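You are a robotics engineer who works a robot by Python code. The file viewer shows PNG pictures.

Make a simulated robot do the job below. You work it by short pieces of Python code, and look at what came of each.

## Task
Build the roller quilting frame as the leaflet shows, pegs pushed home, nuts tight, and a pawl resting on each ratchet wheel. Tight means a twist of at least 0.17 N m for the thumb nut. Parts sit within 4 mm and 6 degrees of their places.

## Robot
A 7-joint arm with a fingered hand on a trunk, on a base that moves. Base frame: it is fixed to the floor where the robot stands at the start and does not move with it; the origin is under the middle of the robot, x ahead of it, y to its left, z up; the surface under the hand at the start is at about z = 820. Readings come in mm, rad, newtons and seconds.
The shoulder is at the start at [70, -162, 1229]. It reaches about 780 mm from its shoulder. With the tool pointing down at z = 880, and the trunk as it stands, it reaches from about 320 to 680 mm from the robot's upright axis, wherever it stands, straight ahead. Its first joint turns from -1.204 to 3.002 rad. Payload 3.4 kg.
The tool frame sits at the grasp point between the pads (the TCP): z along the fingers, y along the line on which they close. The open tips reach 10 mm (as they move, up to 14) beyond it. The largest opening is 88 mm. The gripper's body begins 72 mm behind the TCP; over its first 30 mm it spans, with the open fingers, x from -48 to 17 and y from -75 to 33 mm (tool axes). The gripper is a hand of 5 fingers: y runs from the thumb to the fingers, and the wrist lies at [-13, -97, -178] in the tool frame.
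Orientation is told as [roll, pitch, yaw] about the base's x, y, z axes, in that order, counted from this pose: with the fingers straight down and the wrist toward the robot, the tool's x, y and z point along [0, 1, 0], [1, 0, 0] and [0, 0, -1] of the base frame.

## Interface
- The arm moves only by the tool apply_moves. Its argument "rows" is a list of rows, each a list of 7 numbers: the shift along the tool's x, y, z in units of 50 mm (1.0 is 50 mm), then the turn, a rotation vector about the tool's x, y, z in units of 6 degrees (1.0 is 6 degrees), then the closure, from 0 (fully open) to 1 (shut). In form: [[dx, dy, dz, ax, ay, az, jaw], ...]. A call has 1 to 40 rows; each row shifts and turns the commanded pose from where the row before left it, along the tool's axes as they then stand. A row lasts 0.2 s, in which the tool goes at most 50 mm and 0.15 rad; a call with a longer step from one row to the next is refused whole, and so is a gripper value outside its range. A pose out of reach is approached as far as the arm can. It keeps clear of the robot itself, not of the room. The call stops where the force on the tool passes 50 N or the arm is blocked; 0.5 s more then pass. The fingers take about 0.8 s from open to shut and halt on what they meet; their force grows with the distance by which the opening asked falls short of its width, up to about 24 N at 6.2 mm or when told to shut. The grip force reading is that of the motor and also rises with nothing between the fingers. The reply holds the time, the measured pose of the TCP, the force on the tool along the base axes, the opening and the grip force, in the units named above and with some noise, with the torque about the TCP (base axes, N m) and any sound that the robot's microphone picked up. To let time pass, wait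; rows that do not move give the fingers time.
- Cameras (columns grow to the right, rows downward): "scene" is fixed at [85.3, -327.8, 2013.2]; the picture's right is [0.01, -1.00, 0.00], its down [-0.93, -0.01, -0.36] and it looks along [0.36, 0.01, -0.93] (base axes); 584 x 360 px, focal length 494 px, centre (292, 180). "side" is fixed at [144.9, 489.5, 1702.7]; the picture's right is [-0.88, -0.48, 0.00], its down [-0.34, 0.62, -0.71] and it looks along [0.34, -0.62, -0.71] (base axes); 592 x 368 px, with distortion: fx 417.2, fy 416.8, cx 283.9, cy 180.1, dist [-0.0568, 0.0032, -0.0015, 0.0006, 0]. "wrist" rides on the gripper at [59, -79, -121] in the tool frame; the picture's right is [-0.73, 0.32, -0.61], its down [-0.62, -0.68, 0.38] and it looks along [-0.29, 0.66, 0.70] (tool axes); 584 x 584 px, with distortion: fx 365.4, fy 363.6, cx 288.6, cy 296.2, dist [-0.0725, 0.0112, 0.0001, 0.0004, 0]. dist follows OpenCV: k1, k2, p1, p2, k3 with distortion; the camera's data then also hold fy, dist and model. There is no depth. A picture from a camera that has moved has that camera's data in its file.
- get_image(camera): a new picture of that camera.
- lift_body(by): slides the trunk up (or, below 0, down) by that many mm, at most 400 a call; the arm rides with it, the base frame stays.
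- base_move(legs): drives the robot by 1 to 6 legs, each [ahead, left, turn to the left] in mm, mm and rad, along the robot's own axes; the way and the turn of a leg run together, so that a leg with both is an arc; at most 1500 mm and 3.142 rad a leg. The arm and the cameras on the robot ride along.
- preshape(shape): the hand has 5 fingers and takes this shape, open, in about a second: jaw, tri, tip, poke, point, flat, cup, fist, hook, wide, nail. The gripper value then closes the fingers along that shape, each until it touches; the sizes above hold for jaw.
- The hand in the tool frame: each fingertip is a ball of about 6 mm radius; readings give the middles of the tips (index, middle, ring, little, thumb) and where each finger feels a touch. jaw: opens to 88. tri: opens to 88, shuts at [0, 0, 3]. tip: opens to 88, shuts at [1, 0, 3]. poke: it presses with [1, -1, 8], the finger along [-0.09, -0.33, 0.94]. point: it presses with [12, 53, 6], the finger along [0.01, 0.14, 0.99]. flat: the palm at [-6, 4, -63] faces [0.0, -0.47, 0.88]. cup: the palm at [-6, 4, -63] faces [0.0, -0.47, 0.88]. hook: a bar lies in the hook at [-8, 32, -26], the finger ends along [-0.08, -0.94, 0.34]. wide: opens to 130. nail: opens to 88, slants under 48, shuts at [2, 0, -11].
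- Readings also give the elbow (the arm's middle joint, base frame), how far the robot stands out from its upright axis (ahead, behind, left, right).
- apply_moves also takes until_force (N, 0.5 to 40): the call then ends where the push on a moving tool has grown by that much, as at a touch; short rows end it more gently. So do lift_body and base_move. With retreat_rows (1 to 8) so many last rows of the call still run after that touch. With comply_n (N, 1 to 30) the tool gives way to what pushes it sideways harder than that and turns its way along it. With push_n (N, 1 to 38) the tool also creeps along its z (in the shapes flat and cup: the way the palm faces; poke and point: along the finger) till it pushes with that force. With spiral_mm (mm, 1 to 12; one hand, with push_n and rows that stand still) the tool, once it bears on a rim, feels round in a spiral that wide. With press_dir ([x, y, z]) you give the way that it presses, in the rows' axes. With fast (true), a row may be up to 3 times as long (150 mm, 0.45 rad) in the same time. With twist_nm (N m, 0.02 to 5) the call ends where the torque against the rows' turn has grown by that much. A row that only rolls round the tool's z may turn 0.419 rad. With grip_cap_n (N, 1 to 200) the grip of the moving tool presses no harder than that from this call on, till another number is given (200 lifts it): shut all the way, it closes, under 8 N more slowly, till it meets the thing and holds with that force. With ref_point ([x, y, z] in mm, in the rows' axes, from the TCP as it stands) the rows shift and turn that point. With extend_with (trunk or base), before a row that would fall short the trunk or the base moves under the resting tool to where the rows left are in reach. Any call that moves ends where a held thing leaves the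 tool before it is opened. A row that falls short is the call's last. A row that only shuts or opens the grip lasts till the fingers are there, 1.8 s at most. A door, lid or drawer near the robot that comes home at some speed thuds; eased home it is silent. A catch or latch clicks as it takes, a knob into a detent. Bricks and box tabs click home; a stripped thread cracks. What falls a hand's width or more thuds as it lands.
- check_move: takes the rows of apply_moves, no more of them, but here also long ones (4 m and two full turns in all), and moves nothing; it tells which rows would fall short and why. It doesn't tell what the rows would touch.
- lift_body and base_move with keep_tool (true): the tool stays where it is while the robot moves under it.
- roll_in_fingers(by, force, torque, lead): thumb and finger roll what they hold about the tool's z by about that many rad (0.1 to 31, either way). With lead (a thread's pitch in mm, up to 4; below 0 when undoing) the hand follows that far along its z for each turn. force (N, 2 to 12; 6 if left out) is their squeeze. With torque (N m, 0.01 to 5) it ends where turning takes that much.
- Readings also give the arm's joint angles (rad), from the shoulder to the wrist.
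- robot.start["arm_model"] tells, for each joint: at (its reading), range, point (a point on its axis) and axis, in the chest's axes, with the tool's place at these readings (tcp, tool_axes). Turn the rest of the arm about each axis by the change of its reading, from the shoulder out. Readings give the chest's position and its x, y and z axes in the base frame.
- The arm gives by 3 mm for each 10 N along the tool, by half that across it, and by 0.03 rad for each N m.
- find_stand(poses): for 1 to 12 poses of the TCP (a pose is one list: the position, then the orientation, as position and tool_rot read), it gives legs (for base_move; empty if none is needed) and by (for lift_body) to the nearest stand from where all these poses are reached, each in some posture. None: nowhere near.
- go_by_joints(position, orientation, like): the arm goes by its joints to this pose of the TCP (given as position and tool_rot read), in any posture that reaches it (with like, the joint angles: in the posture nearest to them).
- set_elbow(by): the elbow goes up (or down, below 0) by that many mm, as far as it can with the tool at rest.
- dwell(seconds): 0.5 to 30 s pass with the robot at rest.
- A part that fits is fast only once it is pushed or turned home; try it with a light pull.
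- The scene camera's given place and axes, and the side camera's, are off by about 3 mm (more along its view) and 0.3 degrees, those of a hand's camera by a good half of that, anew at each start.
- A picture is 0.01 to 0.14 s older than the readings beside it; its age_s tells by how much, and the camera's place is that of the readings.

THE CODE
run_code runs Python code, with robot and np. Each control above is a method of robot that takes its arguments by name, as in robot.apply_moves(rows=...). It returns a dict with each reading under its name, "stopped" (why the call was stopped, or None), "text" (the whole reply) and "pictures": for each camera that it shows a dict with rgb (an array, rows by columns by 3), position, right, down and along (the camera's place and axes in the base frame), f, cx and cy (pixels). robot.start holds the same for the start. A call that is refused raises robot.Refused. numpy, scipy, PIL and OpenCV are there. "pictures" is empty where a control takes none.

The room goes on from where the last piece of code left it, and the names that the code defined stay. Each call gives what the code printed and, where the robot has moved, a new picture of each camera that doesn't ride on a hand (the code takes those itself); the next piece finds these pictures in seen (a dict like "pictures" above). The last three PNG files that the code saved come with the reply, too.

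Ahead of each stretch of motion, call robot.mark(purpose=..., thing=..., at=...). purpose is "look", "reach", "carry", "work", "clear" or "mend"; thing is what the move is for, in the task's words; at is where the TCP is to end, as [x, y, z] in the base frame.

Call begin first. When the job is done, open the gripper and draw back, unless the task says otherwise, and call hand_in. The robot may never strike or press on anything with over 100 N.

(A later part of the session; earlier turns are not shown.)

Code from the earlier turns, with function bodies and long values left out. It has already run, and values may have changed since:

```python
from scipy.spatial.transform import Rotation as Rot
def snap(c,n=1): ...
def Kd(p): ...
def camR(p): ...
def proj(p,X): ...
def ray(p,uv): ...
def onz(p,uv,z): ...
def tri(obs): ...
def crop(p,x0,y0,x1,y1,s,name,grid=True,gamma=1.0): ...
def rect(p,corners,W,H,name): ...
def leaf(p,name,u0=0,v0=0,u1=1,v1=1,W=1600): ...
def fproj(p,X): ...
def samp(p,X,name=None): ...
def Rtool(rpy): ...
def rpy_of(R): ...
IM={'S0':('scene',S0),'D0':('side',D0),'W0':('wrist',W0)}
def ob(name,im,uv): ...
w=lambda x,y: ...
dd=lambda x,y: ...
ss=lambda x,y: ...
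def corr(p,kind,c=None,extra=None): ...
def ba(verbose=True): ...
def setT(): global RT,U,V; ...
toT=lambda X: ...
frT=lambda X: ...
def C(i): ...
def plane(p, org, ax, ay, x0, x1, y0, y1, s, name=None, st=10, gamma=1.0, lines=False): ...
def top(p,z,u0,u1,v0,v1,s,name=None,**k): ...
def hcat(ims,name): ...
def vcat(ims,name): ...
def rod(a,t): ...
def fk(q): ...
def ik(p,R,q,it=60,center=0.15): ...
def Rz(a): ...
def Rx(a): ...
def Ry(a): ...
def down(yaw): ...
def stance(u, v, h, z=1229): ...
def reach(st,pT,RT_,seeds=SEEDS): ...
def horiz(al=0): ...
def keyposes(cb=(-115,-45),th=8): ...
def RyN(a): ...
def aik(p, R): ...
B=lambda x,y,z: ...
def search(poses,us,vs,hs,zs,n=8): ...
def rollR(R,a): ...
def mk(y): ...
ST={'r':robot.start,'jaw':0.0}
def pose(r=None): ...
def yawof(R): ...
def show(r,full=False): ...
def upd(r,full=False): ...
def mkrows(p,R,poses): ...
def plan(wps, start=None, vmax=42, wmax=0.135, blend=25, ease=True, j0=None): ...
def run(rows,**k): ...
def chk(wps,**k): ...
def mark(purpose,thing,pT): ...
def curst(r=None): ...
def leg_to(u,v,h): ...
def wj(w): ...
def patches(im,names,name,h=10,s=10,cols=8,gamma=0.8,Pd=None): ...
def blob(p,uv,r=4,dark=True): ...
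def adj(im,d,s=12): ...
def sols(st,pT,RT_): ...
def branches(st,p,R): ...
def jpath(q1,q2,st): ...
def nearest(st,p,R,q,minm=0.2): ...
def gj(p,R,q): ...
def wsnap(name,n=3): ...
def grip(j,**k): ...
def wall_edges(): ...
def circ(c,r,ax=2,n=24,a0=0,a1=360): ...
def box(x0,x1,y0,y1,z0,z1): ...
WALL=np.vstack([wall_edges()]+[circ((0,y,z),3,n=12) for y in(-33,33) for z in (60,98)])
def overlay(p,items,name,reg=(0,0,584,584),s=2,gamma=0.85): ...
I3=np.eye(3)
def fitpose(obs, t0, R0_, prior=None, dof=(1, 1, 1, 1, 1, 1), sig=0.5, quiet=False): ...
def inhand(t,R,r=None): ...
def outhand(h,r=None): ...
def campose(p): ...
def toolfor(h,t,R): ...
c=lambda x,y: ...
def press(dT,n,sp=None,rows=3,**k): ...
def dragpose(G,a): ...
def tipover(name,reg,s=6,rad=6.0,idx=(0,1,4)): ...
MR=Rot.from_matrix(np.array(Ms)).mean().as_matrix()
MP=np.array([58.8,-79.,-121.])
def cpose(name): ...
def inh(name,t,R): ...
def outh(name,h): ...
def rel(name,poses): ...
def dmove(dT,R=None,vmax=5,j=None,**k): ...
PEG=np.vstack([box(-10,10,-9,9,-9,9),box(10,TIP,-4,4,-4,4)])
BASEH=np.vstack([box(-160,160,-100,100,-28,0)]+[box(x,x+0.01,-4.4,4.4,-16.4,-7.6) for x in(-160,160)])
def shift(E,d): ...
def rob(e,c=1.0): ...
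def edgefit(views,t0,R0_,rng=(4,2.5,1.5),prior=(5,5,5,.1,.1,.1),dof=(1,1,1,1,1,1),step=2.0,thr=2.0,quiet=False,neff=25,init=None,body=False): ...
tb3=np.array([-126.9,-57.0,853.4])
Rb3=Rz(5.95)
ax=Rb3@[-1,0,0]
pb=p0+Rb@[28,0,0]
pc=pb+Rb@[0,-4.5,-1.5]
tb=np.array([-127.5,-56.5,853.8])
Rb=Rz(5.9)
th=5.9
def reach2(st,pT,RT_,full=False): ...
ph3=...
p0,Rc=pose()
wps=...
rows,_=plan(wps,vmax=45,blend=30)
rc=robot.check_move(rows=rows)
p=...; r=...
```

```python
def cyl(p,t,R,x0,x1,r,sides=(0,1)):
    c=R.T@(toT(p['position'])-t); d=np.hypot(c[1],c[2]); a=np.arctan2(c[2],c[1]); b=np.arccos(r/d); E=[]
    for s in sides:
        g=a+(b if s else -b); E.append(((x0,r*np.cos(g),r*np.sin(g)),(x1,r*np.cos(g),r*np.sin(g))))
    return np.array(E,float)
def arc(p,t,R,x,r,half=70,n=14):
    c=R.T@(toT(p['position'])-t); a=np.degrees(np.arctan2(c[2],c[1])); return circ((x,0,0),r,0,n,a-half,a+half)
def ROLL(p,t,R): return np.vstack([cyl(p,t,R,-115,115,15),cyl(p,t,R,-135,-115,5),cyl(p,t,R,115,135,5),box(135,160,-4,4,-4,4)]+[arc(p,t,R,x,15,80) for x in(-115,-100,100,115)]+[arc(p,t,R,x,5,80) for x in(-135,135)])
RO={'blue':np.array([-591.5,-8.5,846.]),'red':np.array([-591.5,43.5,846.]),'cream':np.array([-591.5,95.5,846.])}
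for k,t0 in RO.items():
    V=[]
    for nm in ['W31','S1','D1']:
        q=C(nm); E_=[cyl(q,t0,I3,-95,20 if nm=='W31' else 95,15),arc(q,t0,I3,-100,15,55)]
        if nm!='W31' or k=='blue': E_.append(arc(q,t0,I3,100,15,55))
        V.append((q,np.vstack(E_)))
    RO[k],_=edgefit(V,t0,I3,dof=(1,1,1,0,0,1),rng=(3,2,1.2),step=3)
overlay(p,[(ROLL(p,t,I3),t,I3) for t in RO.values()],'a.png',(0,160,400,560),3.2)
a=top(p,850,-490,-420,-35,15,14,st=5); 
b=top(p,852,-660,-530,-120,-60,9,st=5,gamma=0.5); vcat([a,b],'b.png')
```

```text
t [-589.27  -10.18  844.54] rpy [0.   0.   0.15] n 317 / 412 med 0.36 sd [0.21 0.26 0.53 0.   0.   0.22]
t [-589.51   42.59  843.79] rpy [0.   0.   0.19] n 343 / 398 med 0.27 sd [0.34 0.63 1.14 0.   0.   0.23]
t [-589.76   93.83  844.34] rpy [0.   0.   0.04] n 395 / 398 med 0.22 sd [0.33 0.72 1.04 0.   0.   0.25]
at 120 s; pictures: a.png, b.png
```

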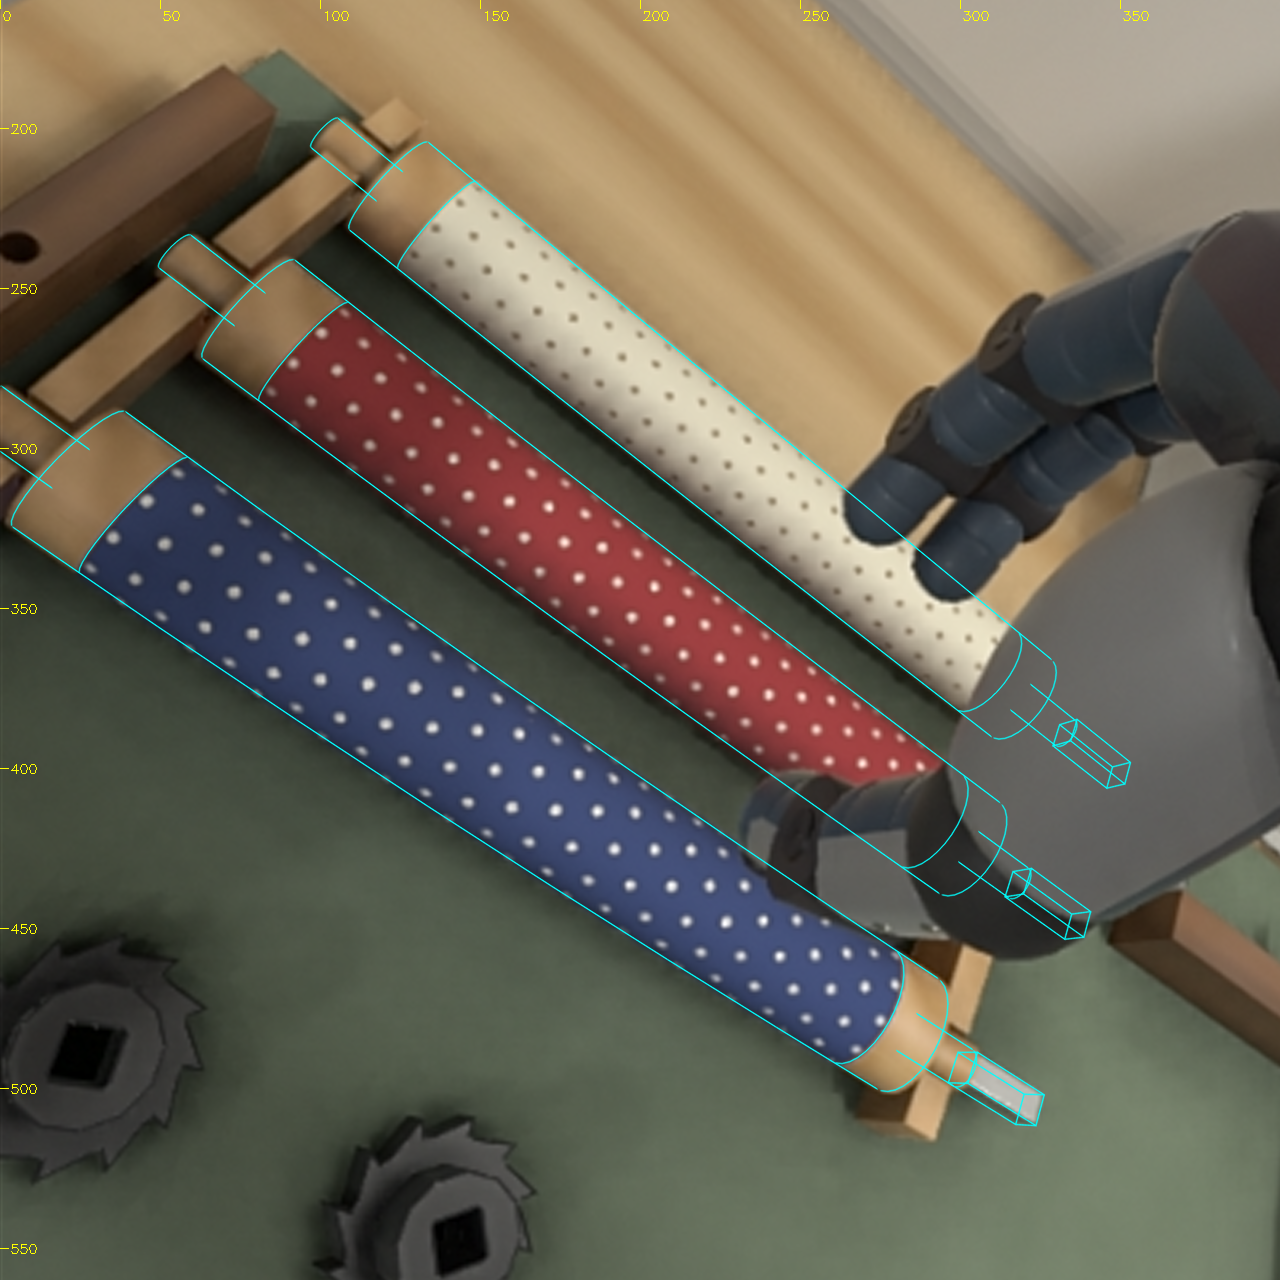

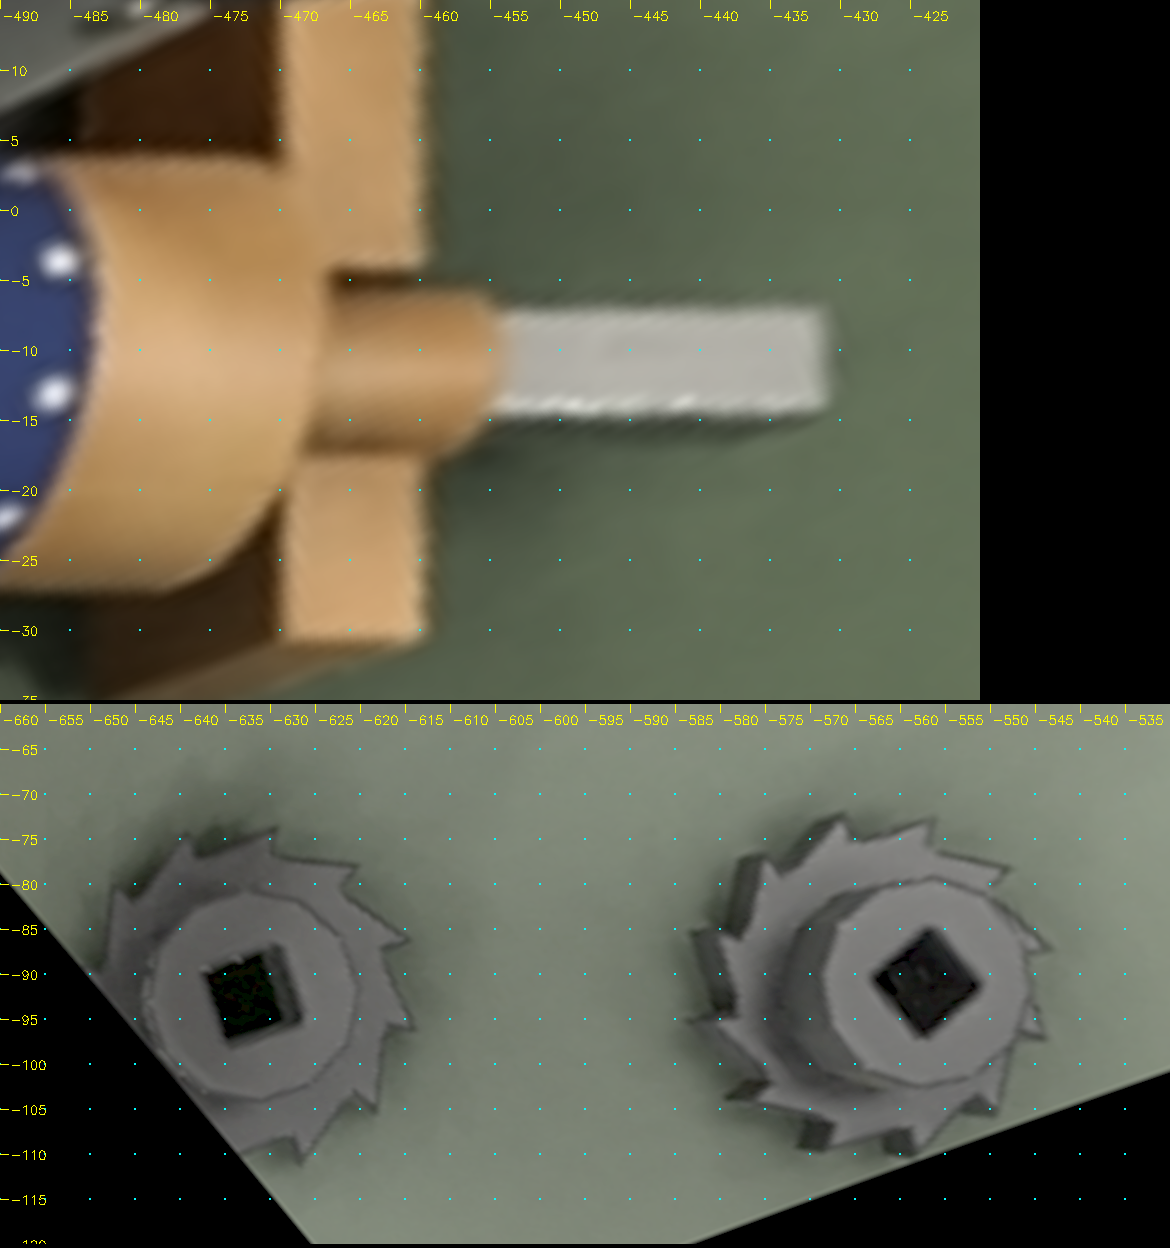

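```python
def best():
    # mean of the last reading and the camera's reading
    q=robot.get_image(camera='wrist')['pictures']['wrist']; Rt=(camR(q)@RT).T@MR; pc=toT(q['position'])-Rt@MP
    p,R=pose(); return (p+pc)/2,Rot.from_matrix(np.array([R,Rt])).mean().as_matrix()
def go(wps,**k):
    kk={a:k.pop(a) for a in ('vmax','wmax','blend','ease') if a in k}
    rows,_=plan(wps,start=best(),**kk)
    if k.pop('check',True):
        rc=robot.check_move(rows=rows[:40])
        if 'every row' not in rc['text']: raise Exception(rc['text'].split('\n')[0])
    return run(rows,**k)
def close(n=14,rows=3):
    r=robot.apply_moves(rows=[[0,0,0,0,0,0,1.0]]*rows,grip_cap_n=n); ST['jaw']=1; upd(r); print(r['fingertips']); return r
g=RO['blue']+[2,-0.3,2.8]
r=go([(g+[0,0,28],down(0),wj(40))],vmax=30)
r=go([(g+[0,0,20],down(0),None),(g,None,None)],vmax=10,until_force=4)
p=wsnap('W32')
def rollV(p,t,R,right=True):
    E_=[cyl(p,t,R,-113,-22,15),arc(p,t,R,-100,15,60),arc(p,t,R,-115,15,50)]
    if right: E_+=[cyl(p,t,R,85,113,15,sides=(0,1)),arc(p,t,R,100,15,45)]
    return np.vstack(E_)
overlay(p,[(ROLL(p,RO['blue'],I3),RO['blue'],I3)],'a.png');
```

```text
t 121.7 stop None | T [-588.47   -9.05  874.1 ] yaw -0.13 z [ 0.01  0.01 -1.  ] | F [0.41 0.35 0.  ] M [0.02 0.01 0.01] w 39.5 g 0.1 q [ 0.3   0.7  -0.8   1.5   0.06 -1.11  1.42]
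    joints allow a turn about the tool's z of: [0.349, -1.047]
t 123.5 stop None | T [-586.05  -12.66  848.5 ] yaw 0.04 z [-0.  0. -1.] | F [-0.95 -3.08  1.5 ] M [ 0.08 -0.02  0.04] w 38.9 g 0.1 q [ 0.3   0.67 -0.83  1.4   0.03 -1.02  1.46]
    touch: [-, [-7.3, 40.9, -5.3], -, -, -]
    joints allow a turn about the tool's z of: [1.571, -0.873]
at 124 s; pictures: scene, side, a.png
```

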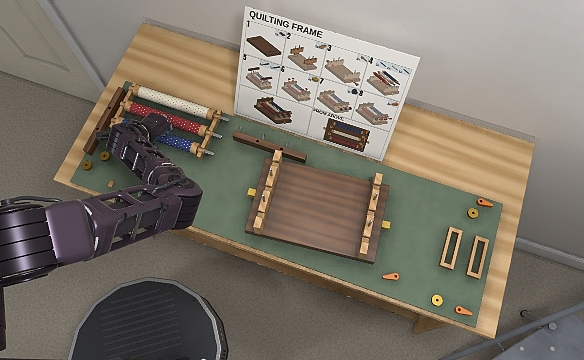

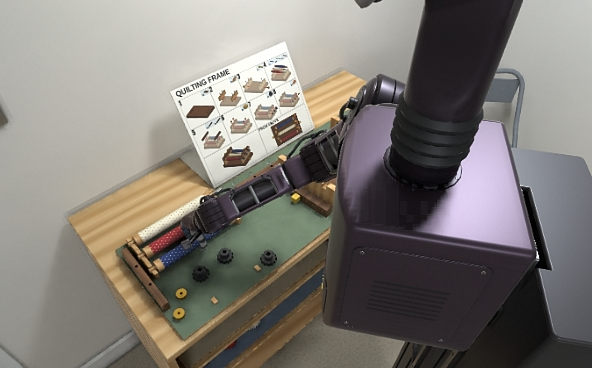

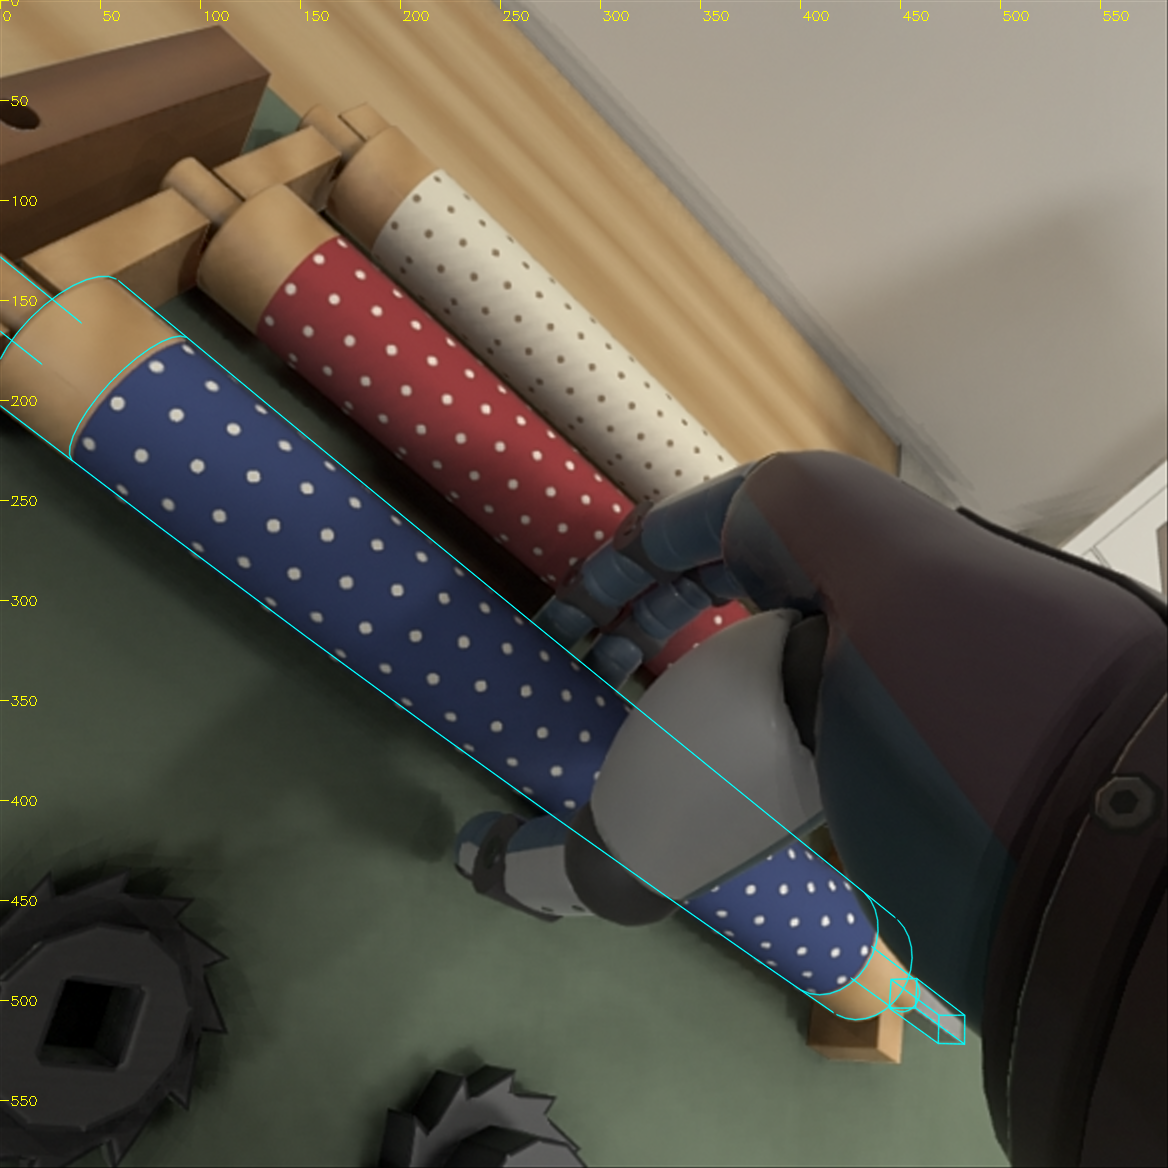

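```python
r=close(14)
def rollV(p,t,R):
    return np.vstack([cyl(p,t,R,-113,-25,15),arc(p,t,R,-100,15,60),cyl(p,t,R,60,110,15,sides=(0,)),circ((100,0,0),15,0,10,100,170)])
ZR=46+5   # roller axis over the board
def rollspot(y,dz=0): return tb+Rb@[0,y,ZR+dz]
mark('carry','blue roller',rollspot(66,3))
p0,Rc=pose(); r=run(plan([(p0+[0,0,30],None,None)],vmax=12)[0])
p=wsnap('W33'); H=inh('W32',RO['blue'],I3); t,R=outh('W33',H)
t,R=edgefit([(p,rollV(p,t,R))],t,R,rng=(9,5,3,1.5),dof=(1,1,1,0,1,1),prior=(2,3,2,1,.03,.05)); H=inh('W33',t,R); print(H)
overlay(p,[(ROLL(p,t,R),t,R)],'a.png')
pT,RT_=toolfor(H,rollspot(66,22),Rb); print(pT)
wps=[(p0+[30,0,125],None,None),([-400,0,985],None,None),(pT*[1,1,0]+[-5,0,985],RT_,None),(pT,None,None)]
rows,_=plan(wps,vmax=42,start=best()); print(len(rows),robot.check_move(rows=rows)['text'])
```

```text
t 125.3 stop None | T [-587.68  -11.32  848.3 ] yaw -0.08 z [-0.01  0.   -1.  ] | F [-0.49  1.1  -0.9 ] M [ 0.01 -0.01  0.  ] w 24.2 g 14.0 q [ 0.31  0.67 -0.83  1.39  0.03 -1.01  1.46]
    mean force: [0.24, -0.15, 0.32]
    touch: [[6.8, 15.0, 3.5], [-8.9, 14.6, 3.5], -, -, [-0.2, -14.9, 1.8]]
    joints allow a turn about the tool's z of: [1.571, -0.873]
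[[7.1, 17.8, 4.0], [-7.9, 18.2, 2.4], [-21.0, -6.3, -51.4], [-29.4, -6.8, -57.2], [0.2, -18.6, 1.8]]
t 126.2 stop None | T [-588.13  -10.63  877.1 ] yaw -0.13 z [-0. -0. -1.] | F [-0.28 -0.1  -0.5 ] M [-0.03 -0.02  0.02] w 23.5 g 14.3 q [ 0.3   0.72 -0.81  1.52  0.07 -1.11  1.44]
    touch: [[6.7, 13.7, 5.0], [-8.1, 14.0, 2.9], -, -, [0.0, -14.7, 1.7]]
    joints allow a turn about the tool's z of: [0.349, -1.047]
t [-587.42  -11.79  874.69] rpy [-0.23 -0.    0.2 ] n 112 / 137 med 0.16 sd [0.14 0.12 0.18 0.   0.17 0.11]
(array([ 0.65, -0.64,  3.13]), array([[-1.,  0.,  0.],
       [ 0.,  1.,  0.],
       [-0.,  0., -1.]]))
[-133.69    9.85  929.93]
16 every row is in reach
fingertips at the last pose, as now bent (base frame): [[538.0, -401.0, 927.0], [534.0, -416.0, 928.0], [509.0, -423.0, 985.0], [506.0, -433.0, 990.0], [500.0, -399.0, 929.0]]
at 126 s; pictures: scene, side, a.png
```

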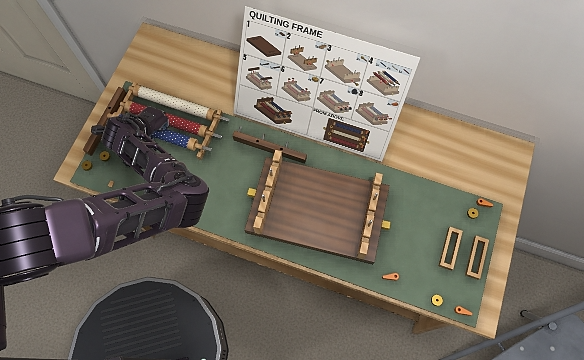

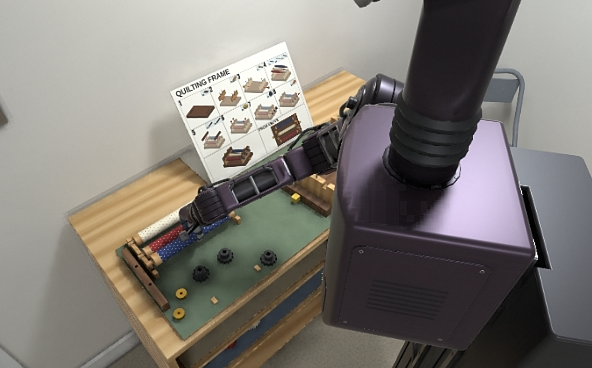

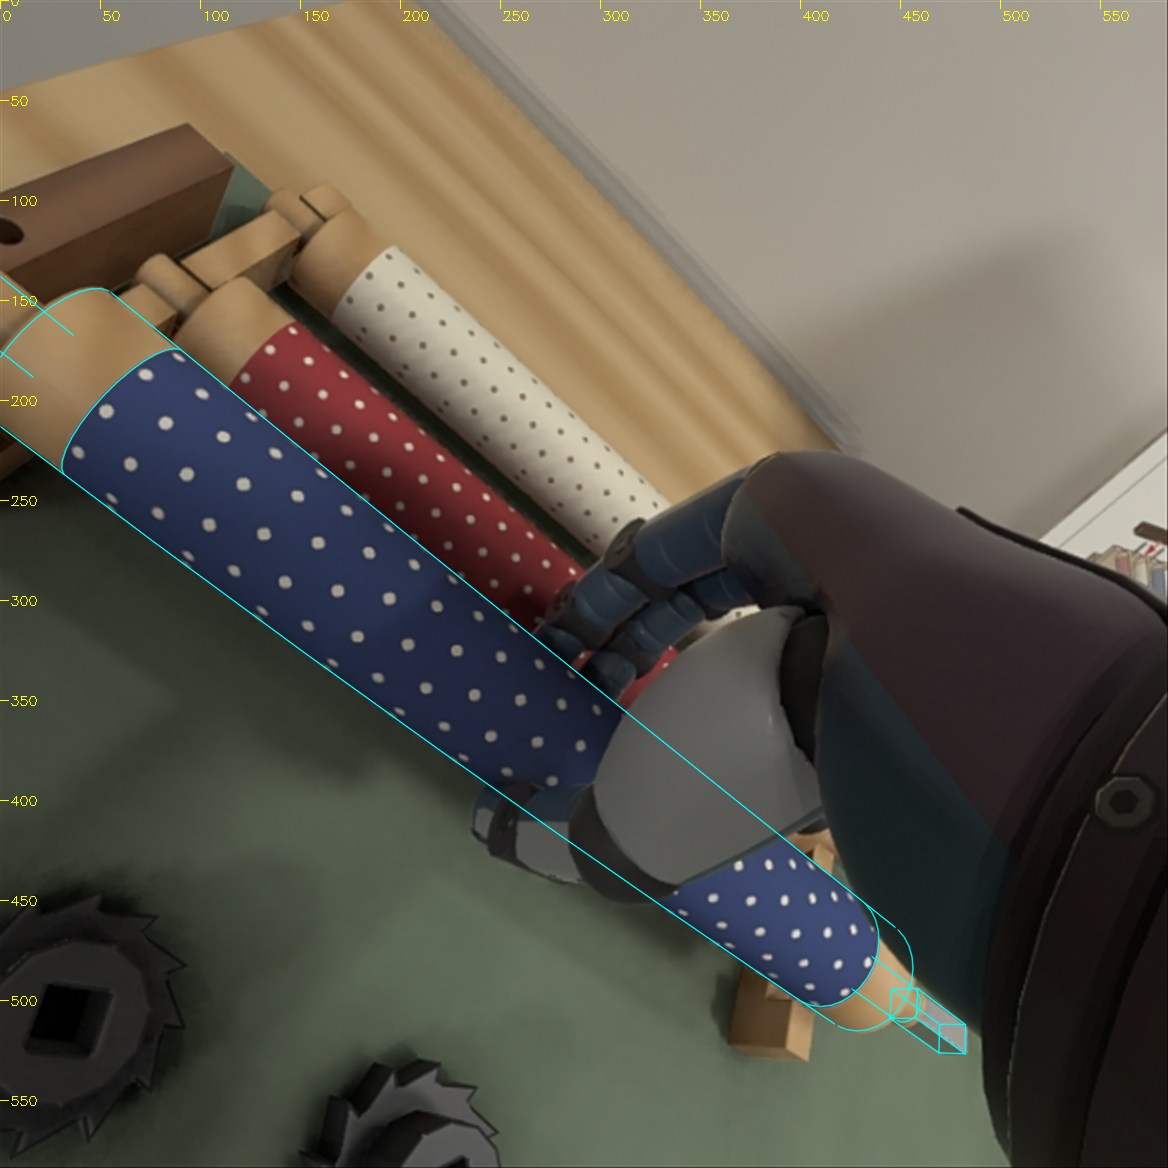

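```python
pT,RT_=toolfor(H,rollspot(66,31),Rb)
r=go([(p0+[30,0,125],None,None),([-400,0,985],None,None),(pT*[1,1,0]+[-5,0,985],RT_,None),(pT,None,None)],vmax=42)
p=wsnap('W34'); t,R=outh('W34',H)
t,R=edgefit([(p,rollV(p,t,R))],t,R,rng=(9,5,3,1.5),dof=(1,1,1,0,1,1),prior=(2,3,2,1,.03,.05)); H=inh('W34',t,R); print(H)
FRAME=np.vstack([BASEH,shift(WALL,[125,0,0]),shift(WALL,[-125,0,0])])
overlay(p,[(ROLL(p,t,R),t,R),(FRAME,tb,Rb,(255,0,255))],'a.png',s=2.4);
```

```text
t 131.2 stop None | T [-132.88   11.45  939.8 ] yaw 5.94 z [-0.  0. -1.] | F [ 0.16 -0.47 -1.3 ] M [ 0.01  0.01 -0.02] w 23.0 g 14.0 q [-0.54  0.96  0.53  0.92  1.62 -0.62 -0.66]
    touch: [[8.0, 13.9, 3.8], [-7.7, 13.9, 3.2], -, -, [0.0, -14.6, 2.4]]
    joints allow a turn about the tool's z of: [0.0, -0.349]
t [-135.31   12.1   935.09] rpy [ 0.1  -0.92  6.71] n 118 / 137 med 0.11 sd [0.14 0.1  0.17 0.   0.16 0.11]
(array([ 0.96, -0.49,  4.12]), array([[-1.  ,  0.01,  0.02],
       [ 0.01,  1.  ,  0.  ],
       [-0.02,  0.  , -1.  ]]))
at 131 s; pictures: scene, side, a.png
```

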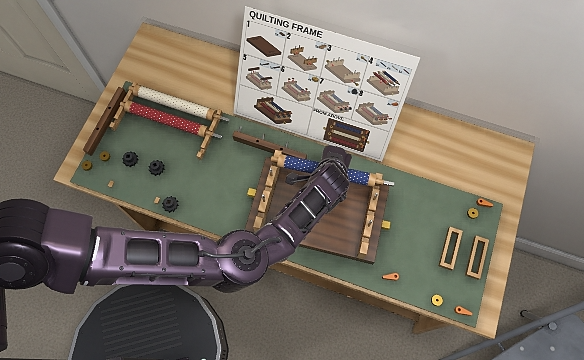

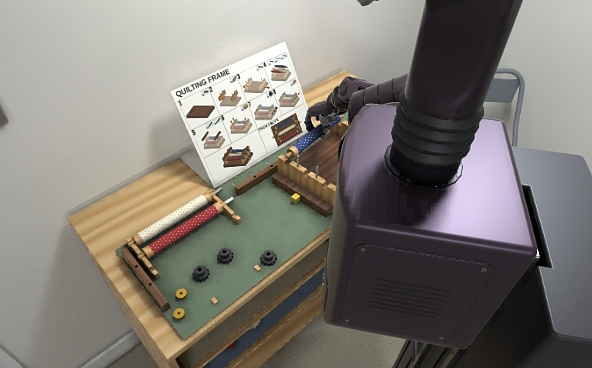

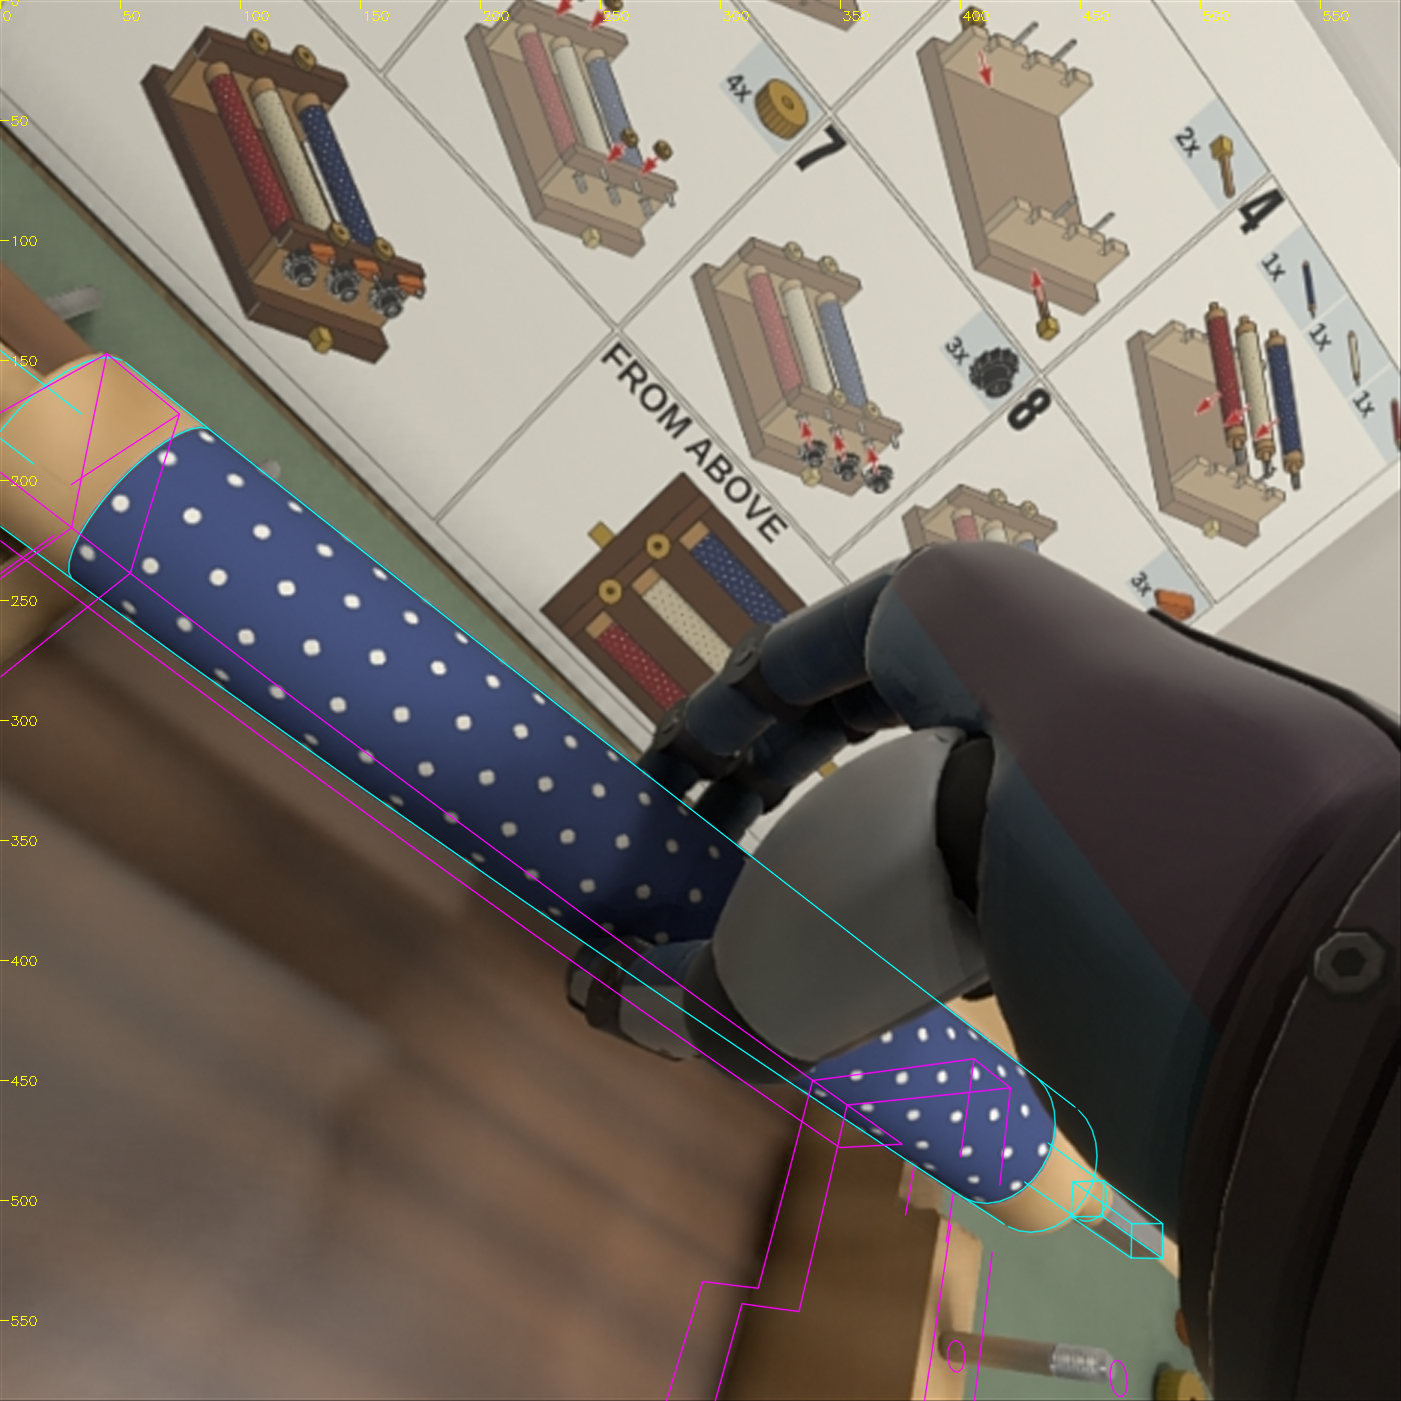

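```python
IM['S']=('scene',snap('scene',6))
WT_=lambda x:np.array([((x+sx,a,60),(x+sx,b,60)) for sx in(-8,8) for a,b in[(-98,-75),(-57,-38),(-28,-9),(9,28)]]+[((x-8,-100,60),(x+8,-100,60))],float)
SV=np.vstack([np.array([((-160,-100,0),(-60,-100,0)),((60,-100,0),(160,-100,0)),((160,-100,0),(160,-12,0)),((160,12,0),(160,50,0)),((-160,-100,0),(-160,-12,0)),((-160,12,0),(-160,100,0))],float),WT_(125),WT_(-125)])
tS,RS=edgefit([(C('S'),SV)],tb,Rb,dof=(1,1,0,0,0,1),rng=(2,1.5,1))
q=C('S'); tr,Rr=edgefit([(q,np.vstack([cyl(q,t,R,-113,-50,15),cyl(q,t,R,45,113,15),arc(q,t,R,-100,15,50),arc(q,t,R,100,15,50)]))],t,R,dof=(1,1,0,0,0,1),rng=(2,1.5,1))
print('scene: roller in frame',RS.T@(tr-tS))
RW=np.array([((117,28,60),(117,57,60)),((133,40,60),(133,57,60)),((133,22,60),(133,29,60)),((117,42,0),(117,85,0)),((118,58,60),(132,58,60)),((117,60,46),(117,72,46)),((117,60,47),(117,60,57))],float)
tW,RW_=edgefit([(p,RW)],tS,RS,dof=(1,1,1,0,0,0),rng=(6,4,2,1.5),prior=(2,2,1,1,1,1),step=1)
print('wrist: roller in frame',RW_.T@(t-tW))
overlay(p,[(ROLL(p,t,R),t,R),(FRAME,tW,RW_,(255,0,255))],'a.png',(290,420,520,584),5)
leaf(p,'l2.png',0.1,0.68,0.42,1.0,1100); crop(p,380,130,430,180,14,'b.png',gamma=0.5);
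```

```text
t [-129.2   -57.37  853.8 ] rpy [0.   0.   6.15] n 392 / 419 med 0.16 sd [0.27 0.46 0.   0.   0.   0.18]
t [-135.15   11.74  935.09] rpy [ 0.1  -0.92  6.43] n 133 / 158 med 0.25 sd [0.46 0.3  0.   0.   0.   0.2 ]
scene: roller in frame [ 1.48 69.35 81.29]
t [-131.64  -57.51  854.18] rpy [0.   0.   6.15] n 115 / 132 med 0.23 sd [0.44 0.29 0.43 0.   0.   0.  ]
wrist: roller in frame [ 3.81 69.6  80.91]
at 131 s; pictures: a.png, l2.png, b.png
```

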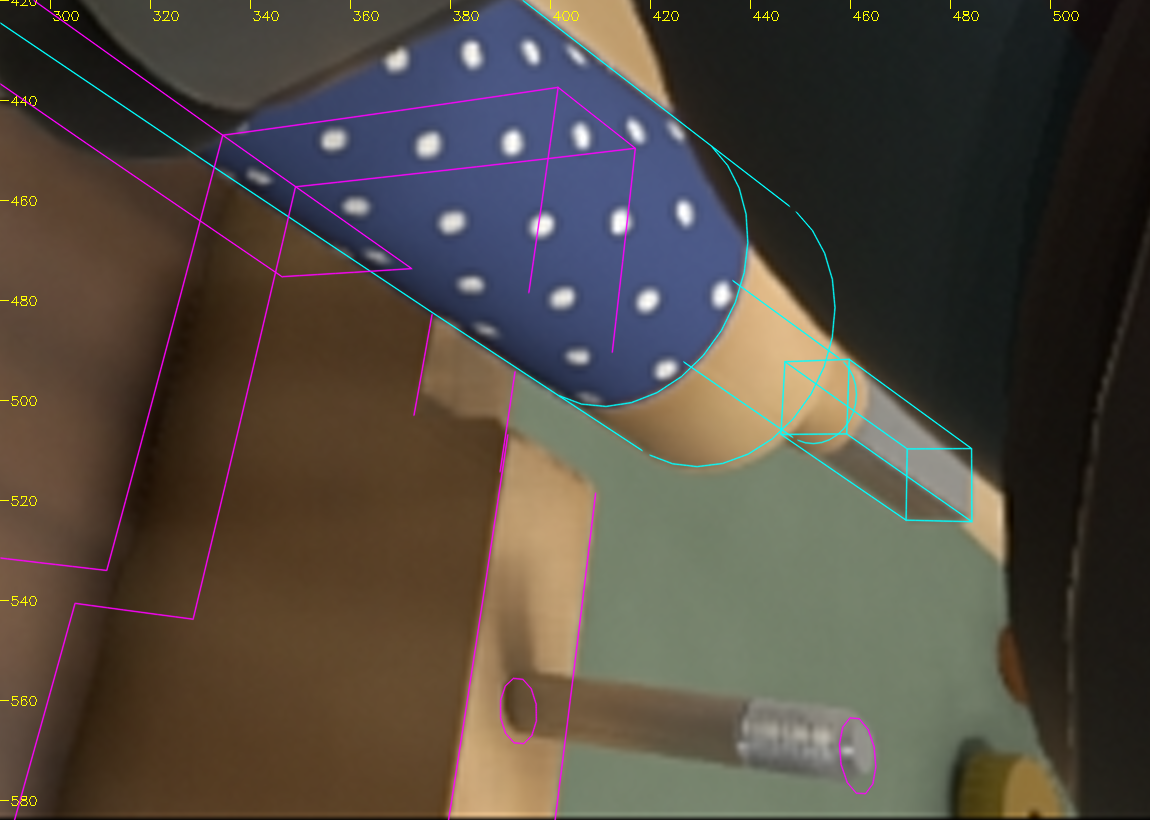

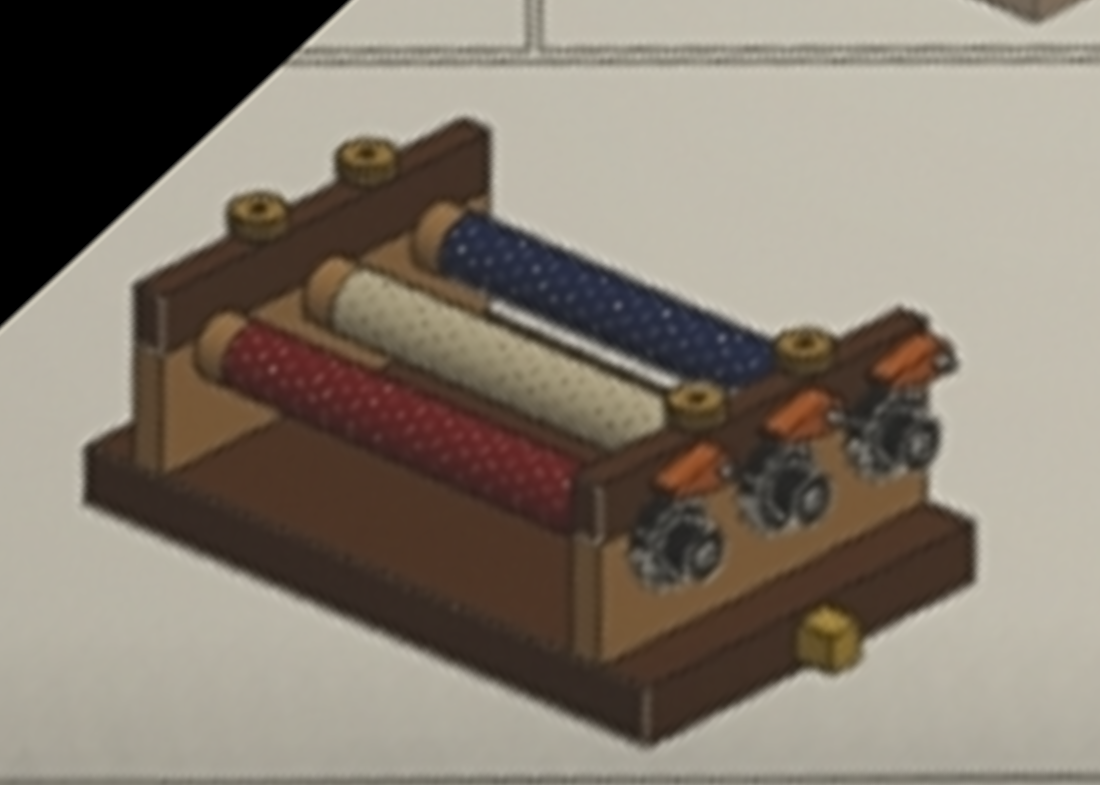

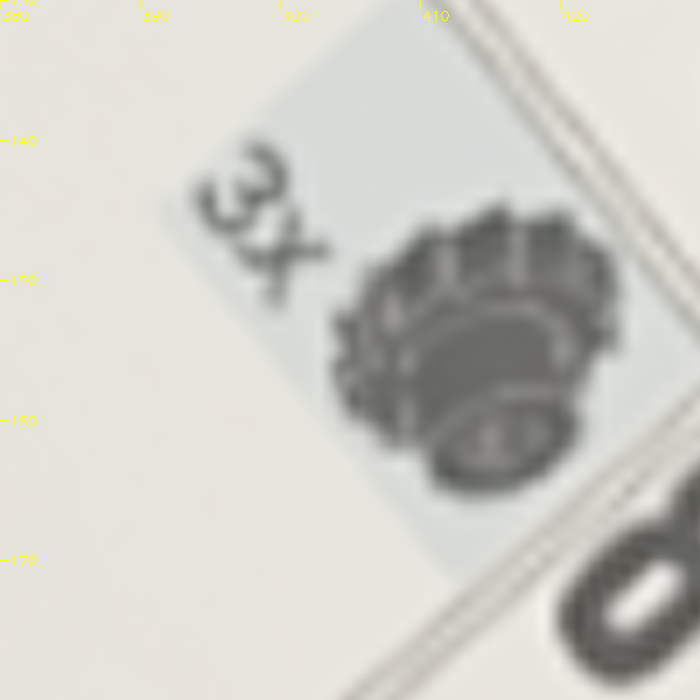

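```python
tb=np.array([-130.4,-57.4,854.0]); Rb=Rz(6.15)
def seat(name,H,tgt,Rt,above,over=2.5,f=3.5,vm=6):
    pT,RT_=toolfor(H,tgt,Rt); pc,Rc=cpose(name)
    rows,_=plan([(pT+[0,0,above],RT_,None),(pT-[0,0,over],None,None)],start=(pc,Rc),vmax=vm,blend=2,wmax=0.02)
    return run(rows,until_force=f)
r=seat('W34',H,rollspot(66),Rb,25)
p=wsnap('W35'); t,R=outh('W35',H)
t,R=edgefit([(p,rollV(p,t,R))],t,R,rng=(9,5,3,1.5),dof=(1,1,1,0,1,1),prior=(2,3,2,1,.03,.05)); print(Rb.T@(t-tb))
overlay(p,[(ROLL(p,t,R),t,R),(FRAME,tb,Rb,(255,0,255))],'a.png',s=2);
```

```text
t 133.2 stop stopped in row 7: the force on the tool changed by as much as was asked; the commanded pose now lies on the row's line, as far along as the tool got | T [-135.66    7.84  918.3 ] yaw 5.60 z [-0.02 -0.   -1.  ] | F [ 0.62  0.96 -1.6 ] M [0.01 0.03 0.01] w 23.0 g 13.9 q [-0.44  0.93  0.5   0.82  1.63 -0.63 -0.75]
    touch: [[6.8, 14.0, 2.9], [-7.8, 14.2, 3.2], -, -, [0.1, -15.2, 2.6]]
    joints allow a turn about the tool's z of: [0.0, -0.175]
    stopped in row 7: the force on the tool changed by as much as was asked; the commanded pose now lies on the row's line, as far along as the tool got
t [-138.01    8.98  916.05] rpy [0.07 2.11 8.3 ] n 50 / 137 med 0.40 sd [0.2  0.17 0.26 0.   0.24 0.17]
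[-0.46 66.81 62.05]
at 133 s; pictures: scene, side, a.png
```

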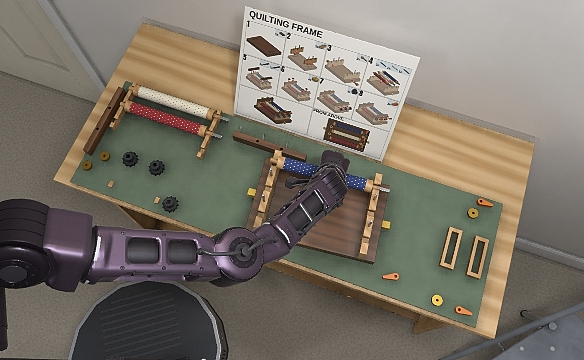

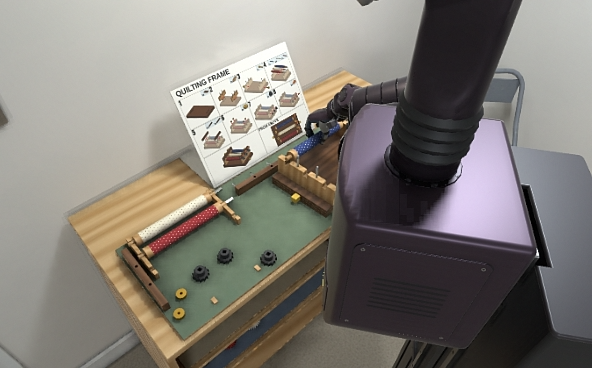

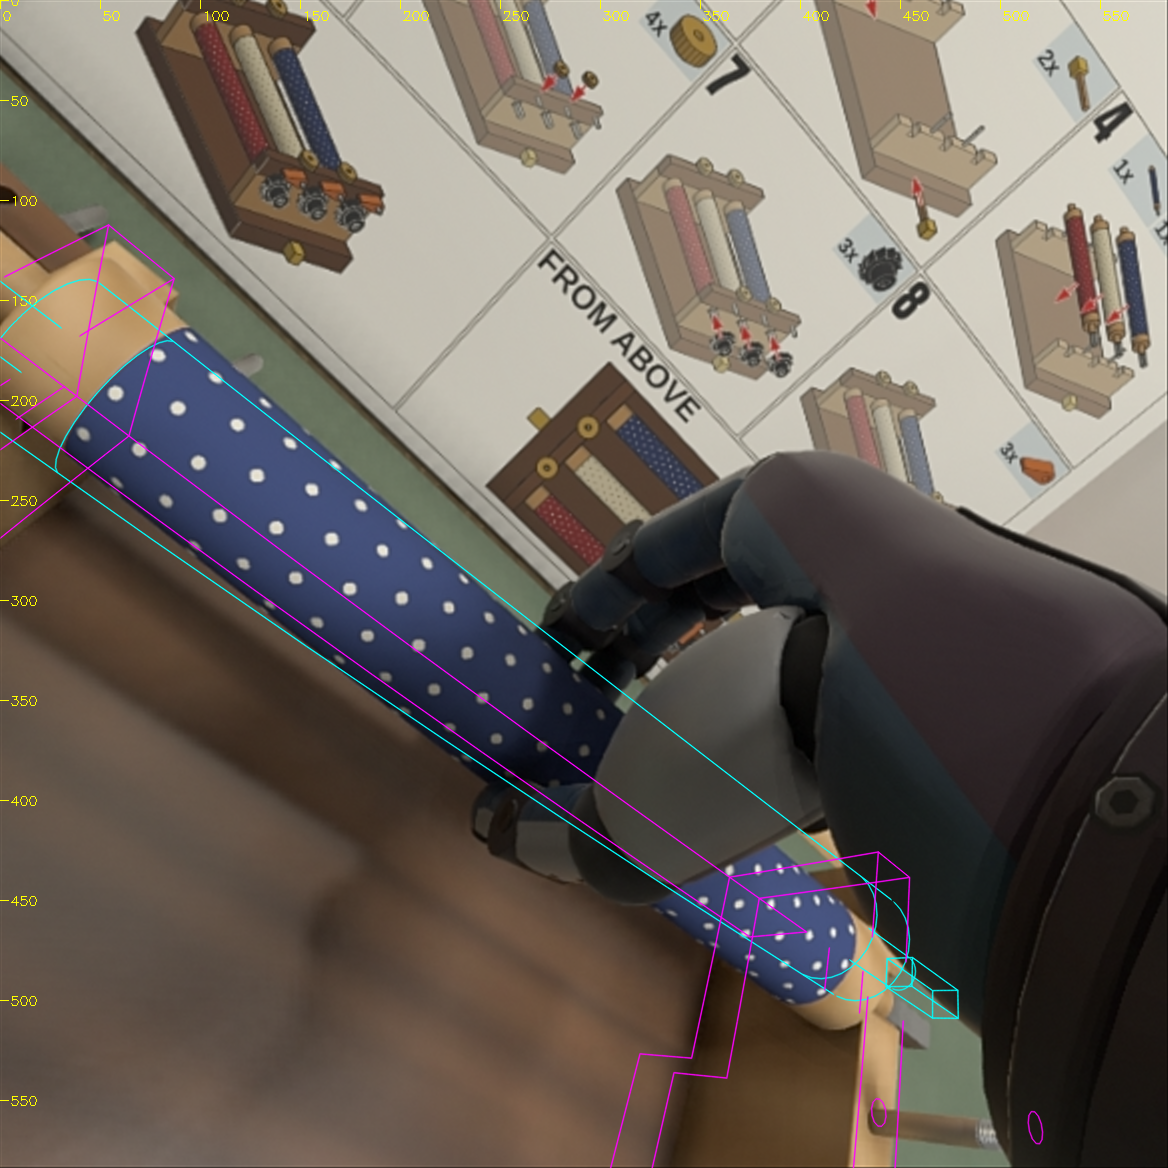

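```python
t,R=outh('W35',H); R=R@Ry(5)
t,R=edgefit([(p,rollV(p,t,R))],t,R,rng=(14,9,5,3,1.5),dof=(1,1,1,0,1,1),prior=(3,3,3,1,.1,.05)); H=inh('W35',t,R)
for x in(-115,0,115): print(x,Rb.T@(t+R@[x,0,0]-tb))
overlay(p,[(ROLL(p,t,R),t,R),(FRAME,tb,Rb,(255,0,255))],'a.png',(0,80,160,290),6)
IM['S']=('scene',snap('scene',8)); IM['D']=('side',snap('side',8))
def ftop(q,z,x0,x1,y0,y1,s,name=None,**k): return plane(q,tb+[0,0,z],Rb@[1,0,0],Rb@[0,1,0],x0,x1,y0,y1,s,name,**k)
vcat([ftop(C('S'),60,-170,170,-110,110,4.5),ftop(C('D'),60,-170,-50,20,110,5)],'b.png')
```

```text
t [-137.55    6.79  914.84] rpy [-0.21  4.8   5.87] n 122 / 137 med 0.14 sd [0.13 0.11 0.17 0.   0.15 0.1 ]
-115 [-114.83   65.15   70.45]
0 [-0.24 64.59 60.84]
115 [114.36  64.02  51.23]
at 133 s; pictures: a.png, b.png
```

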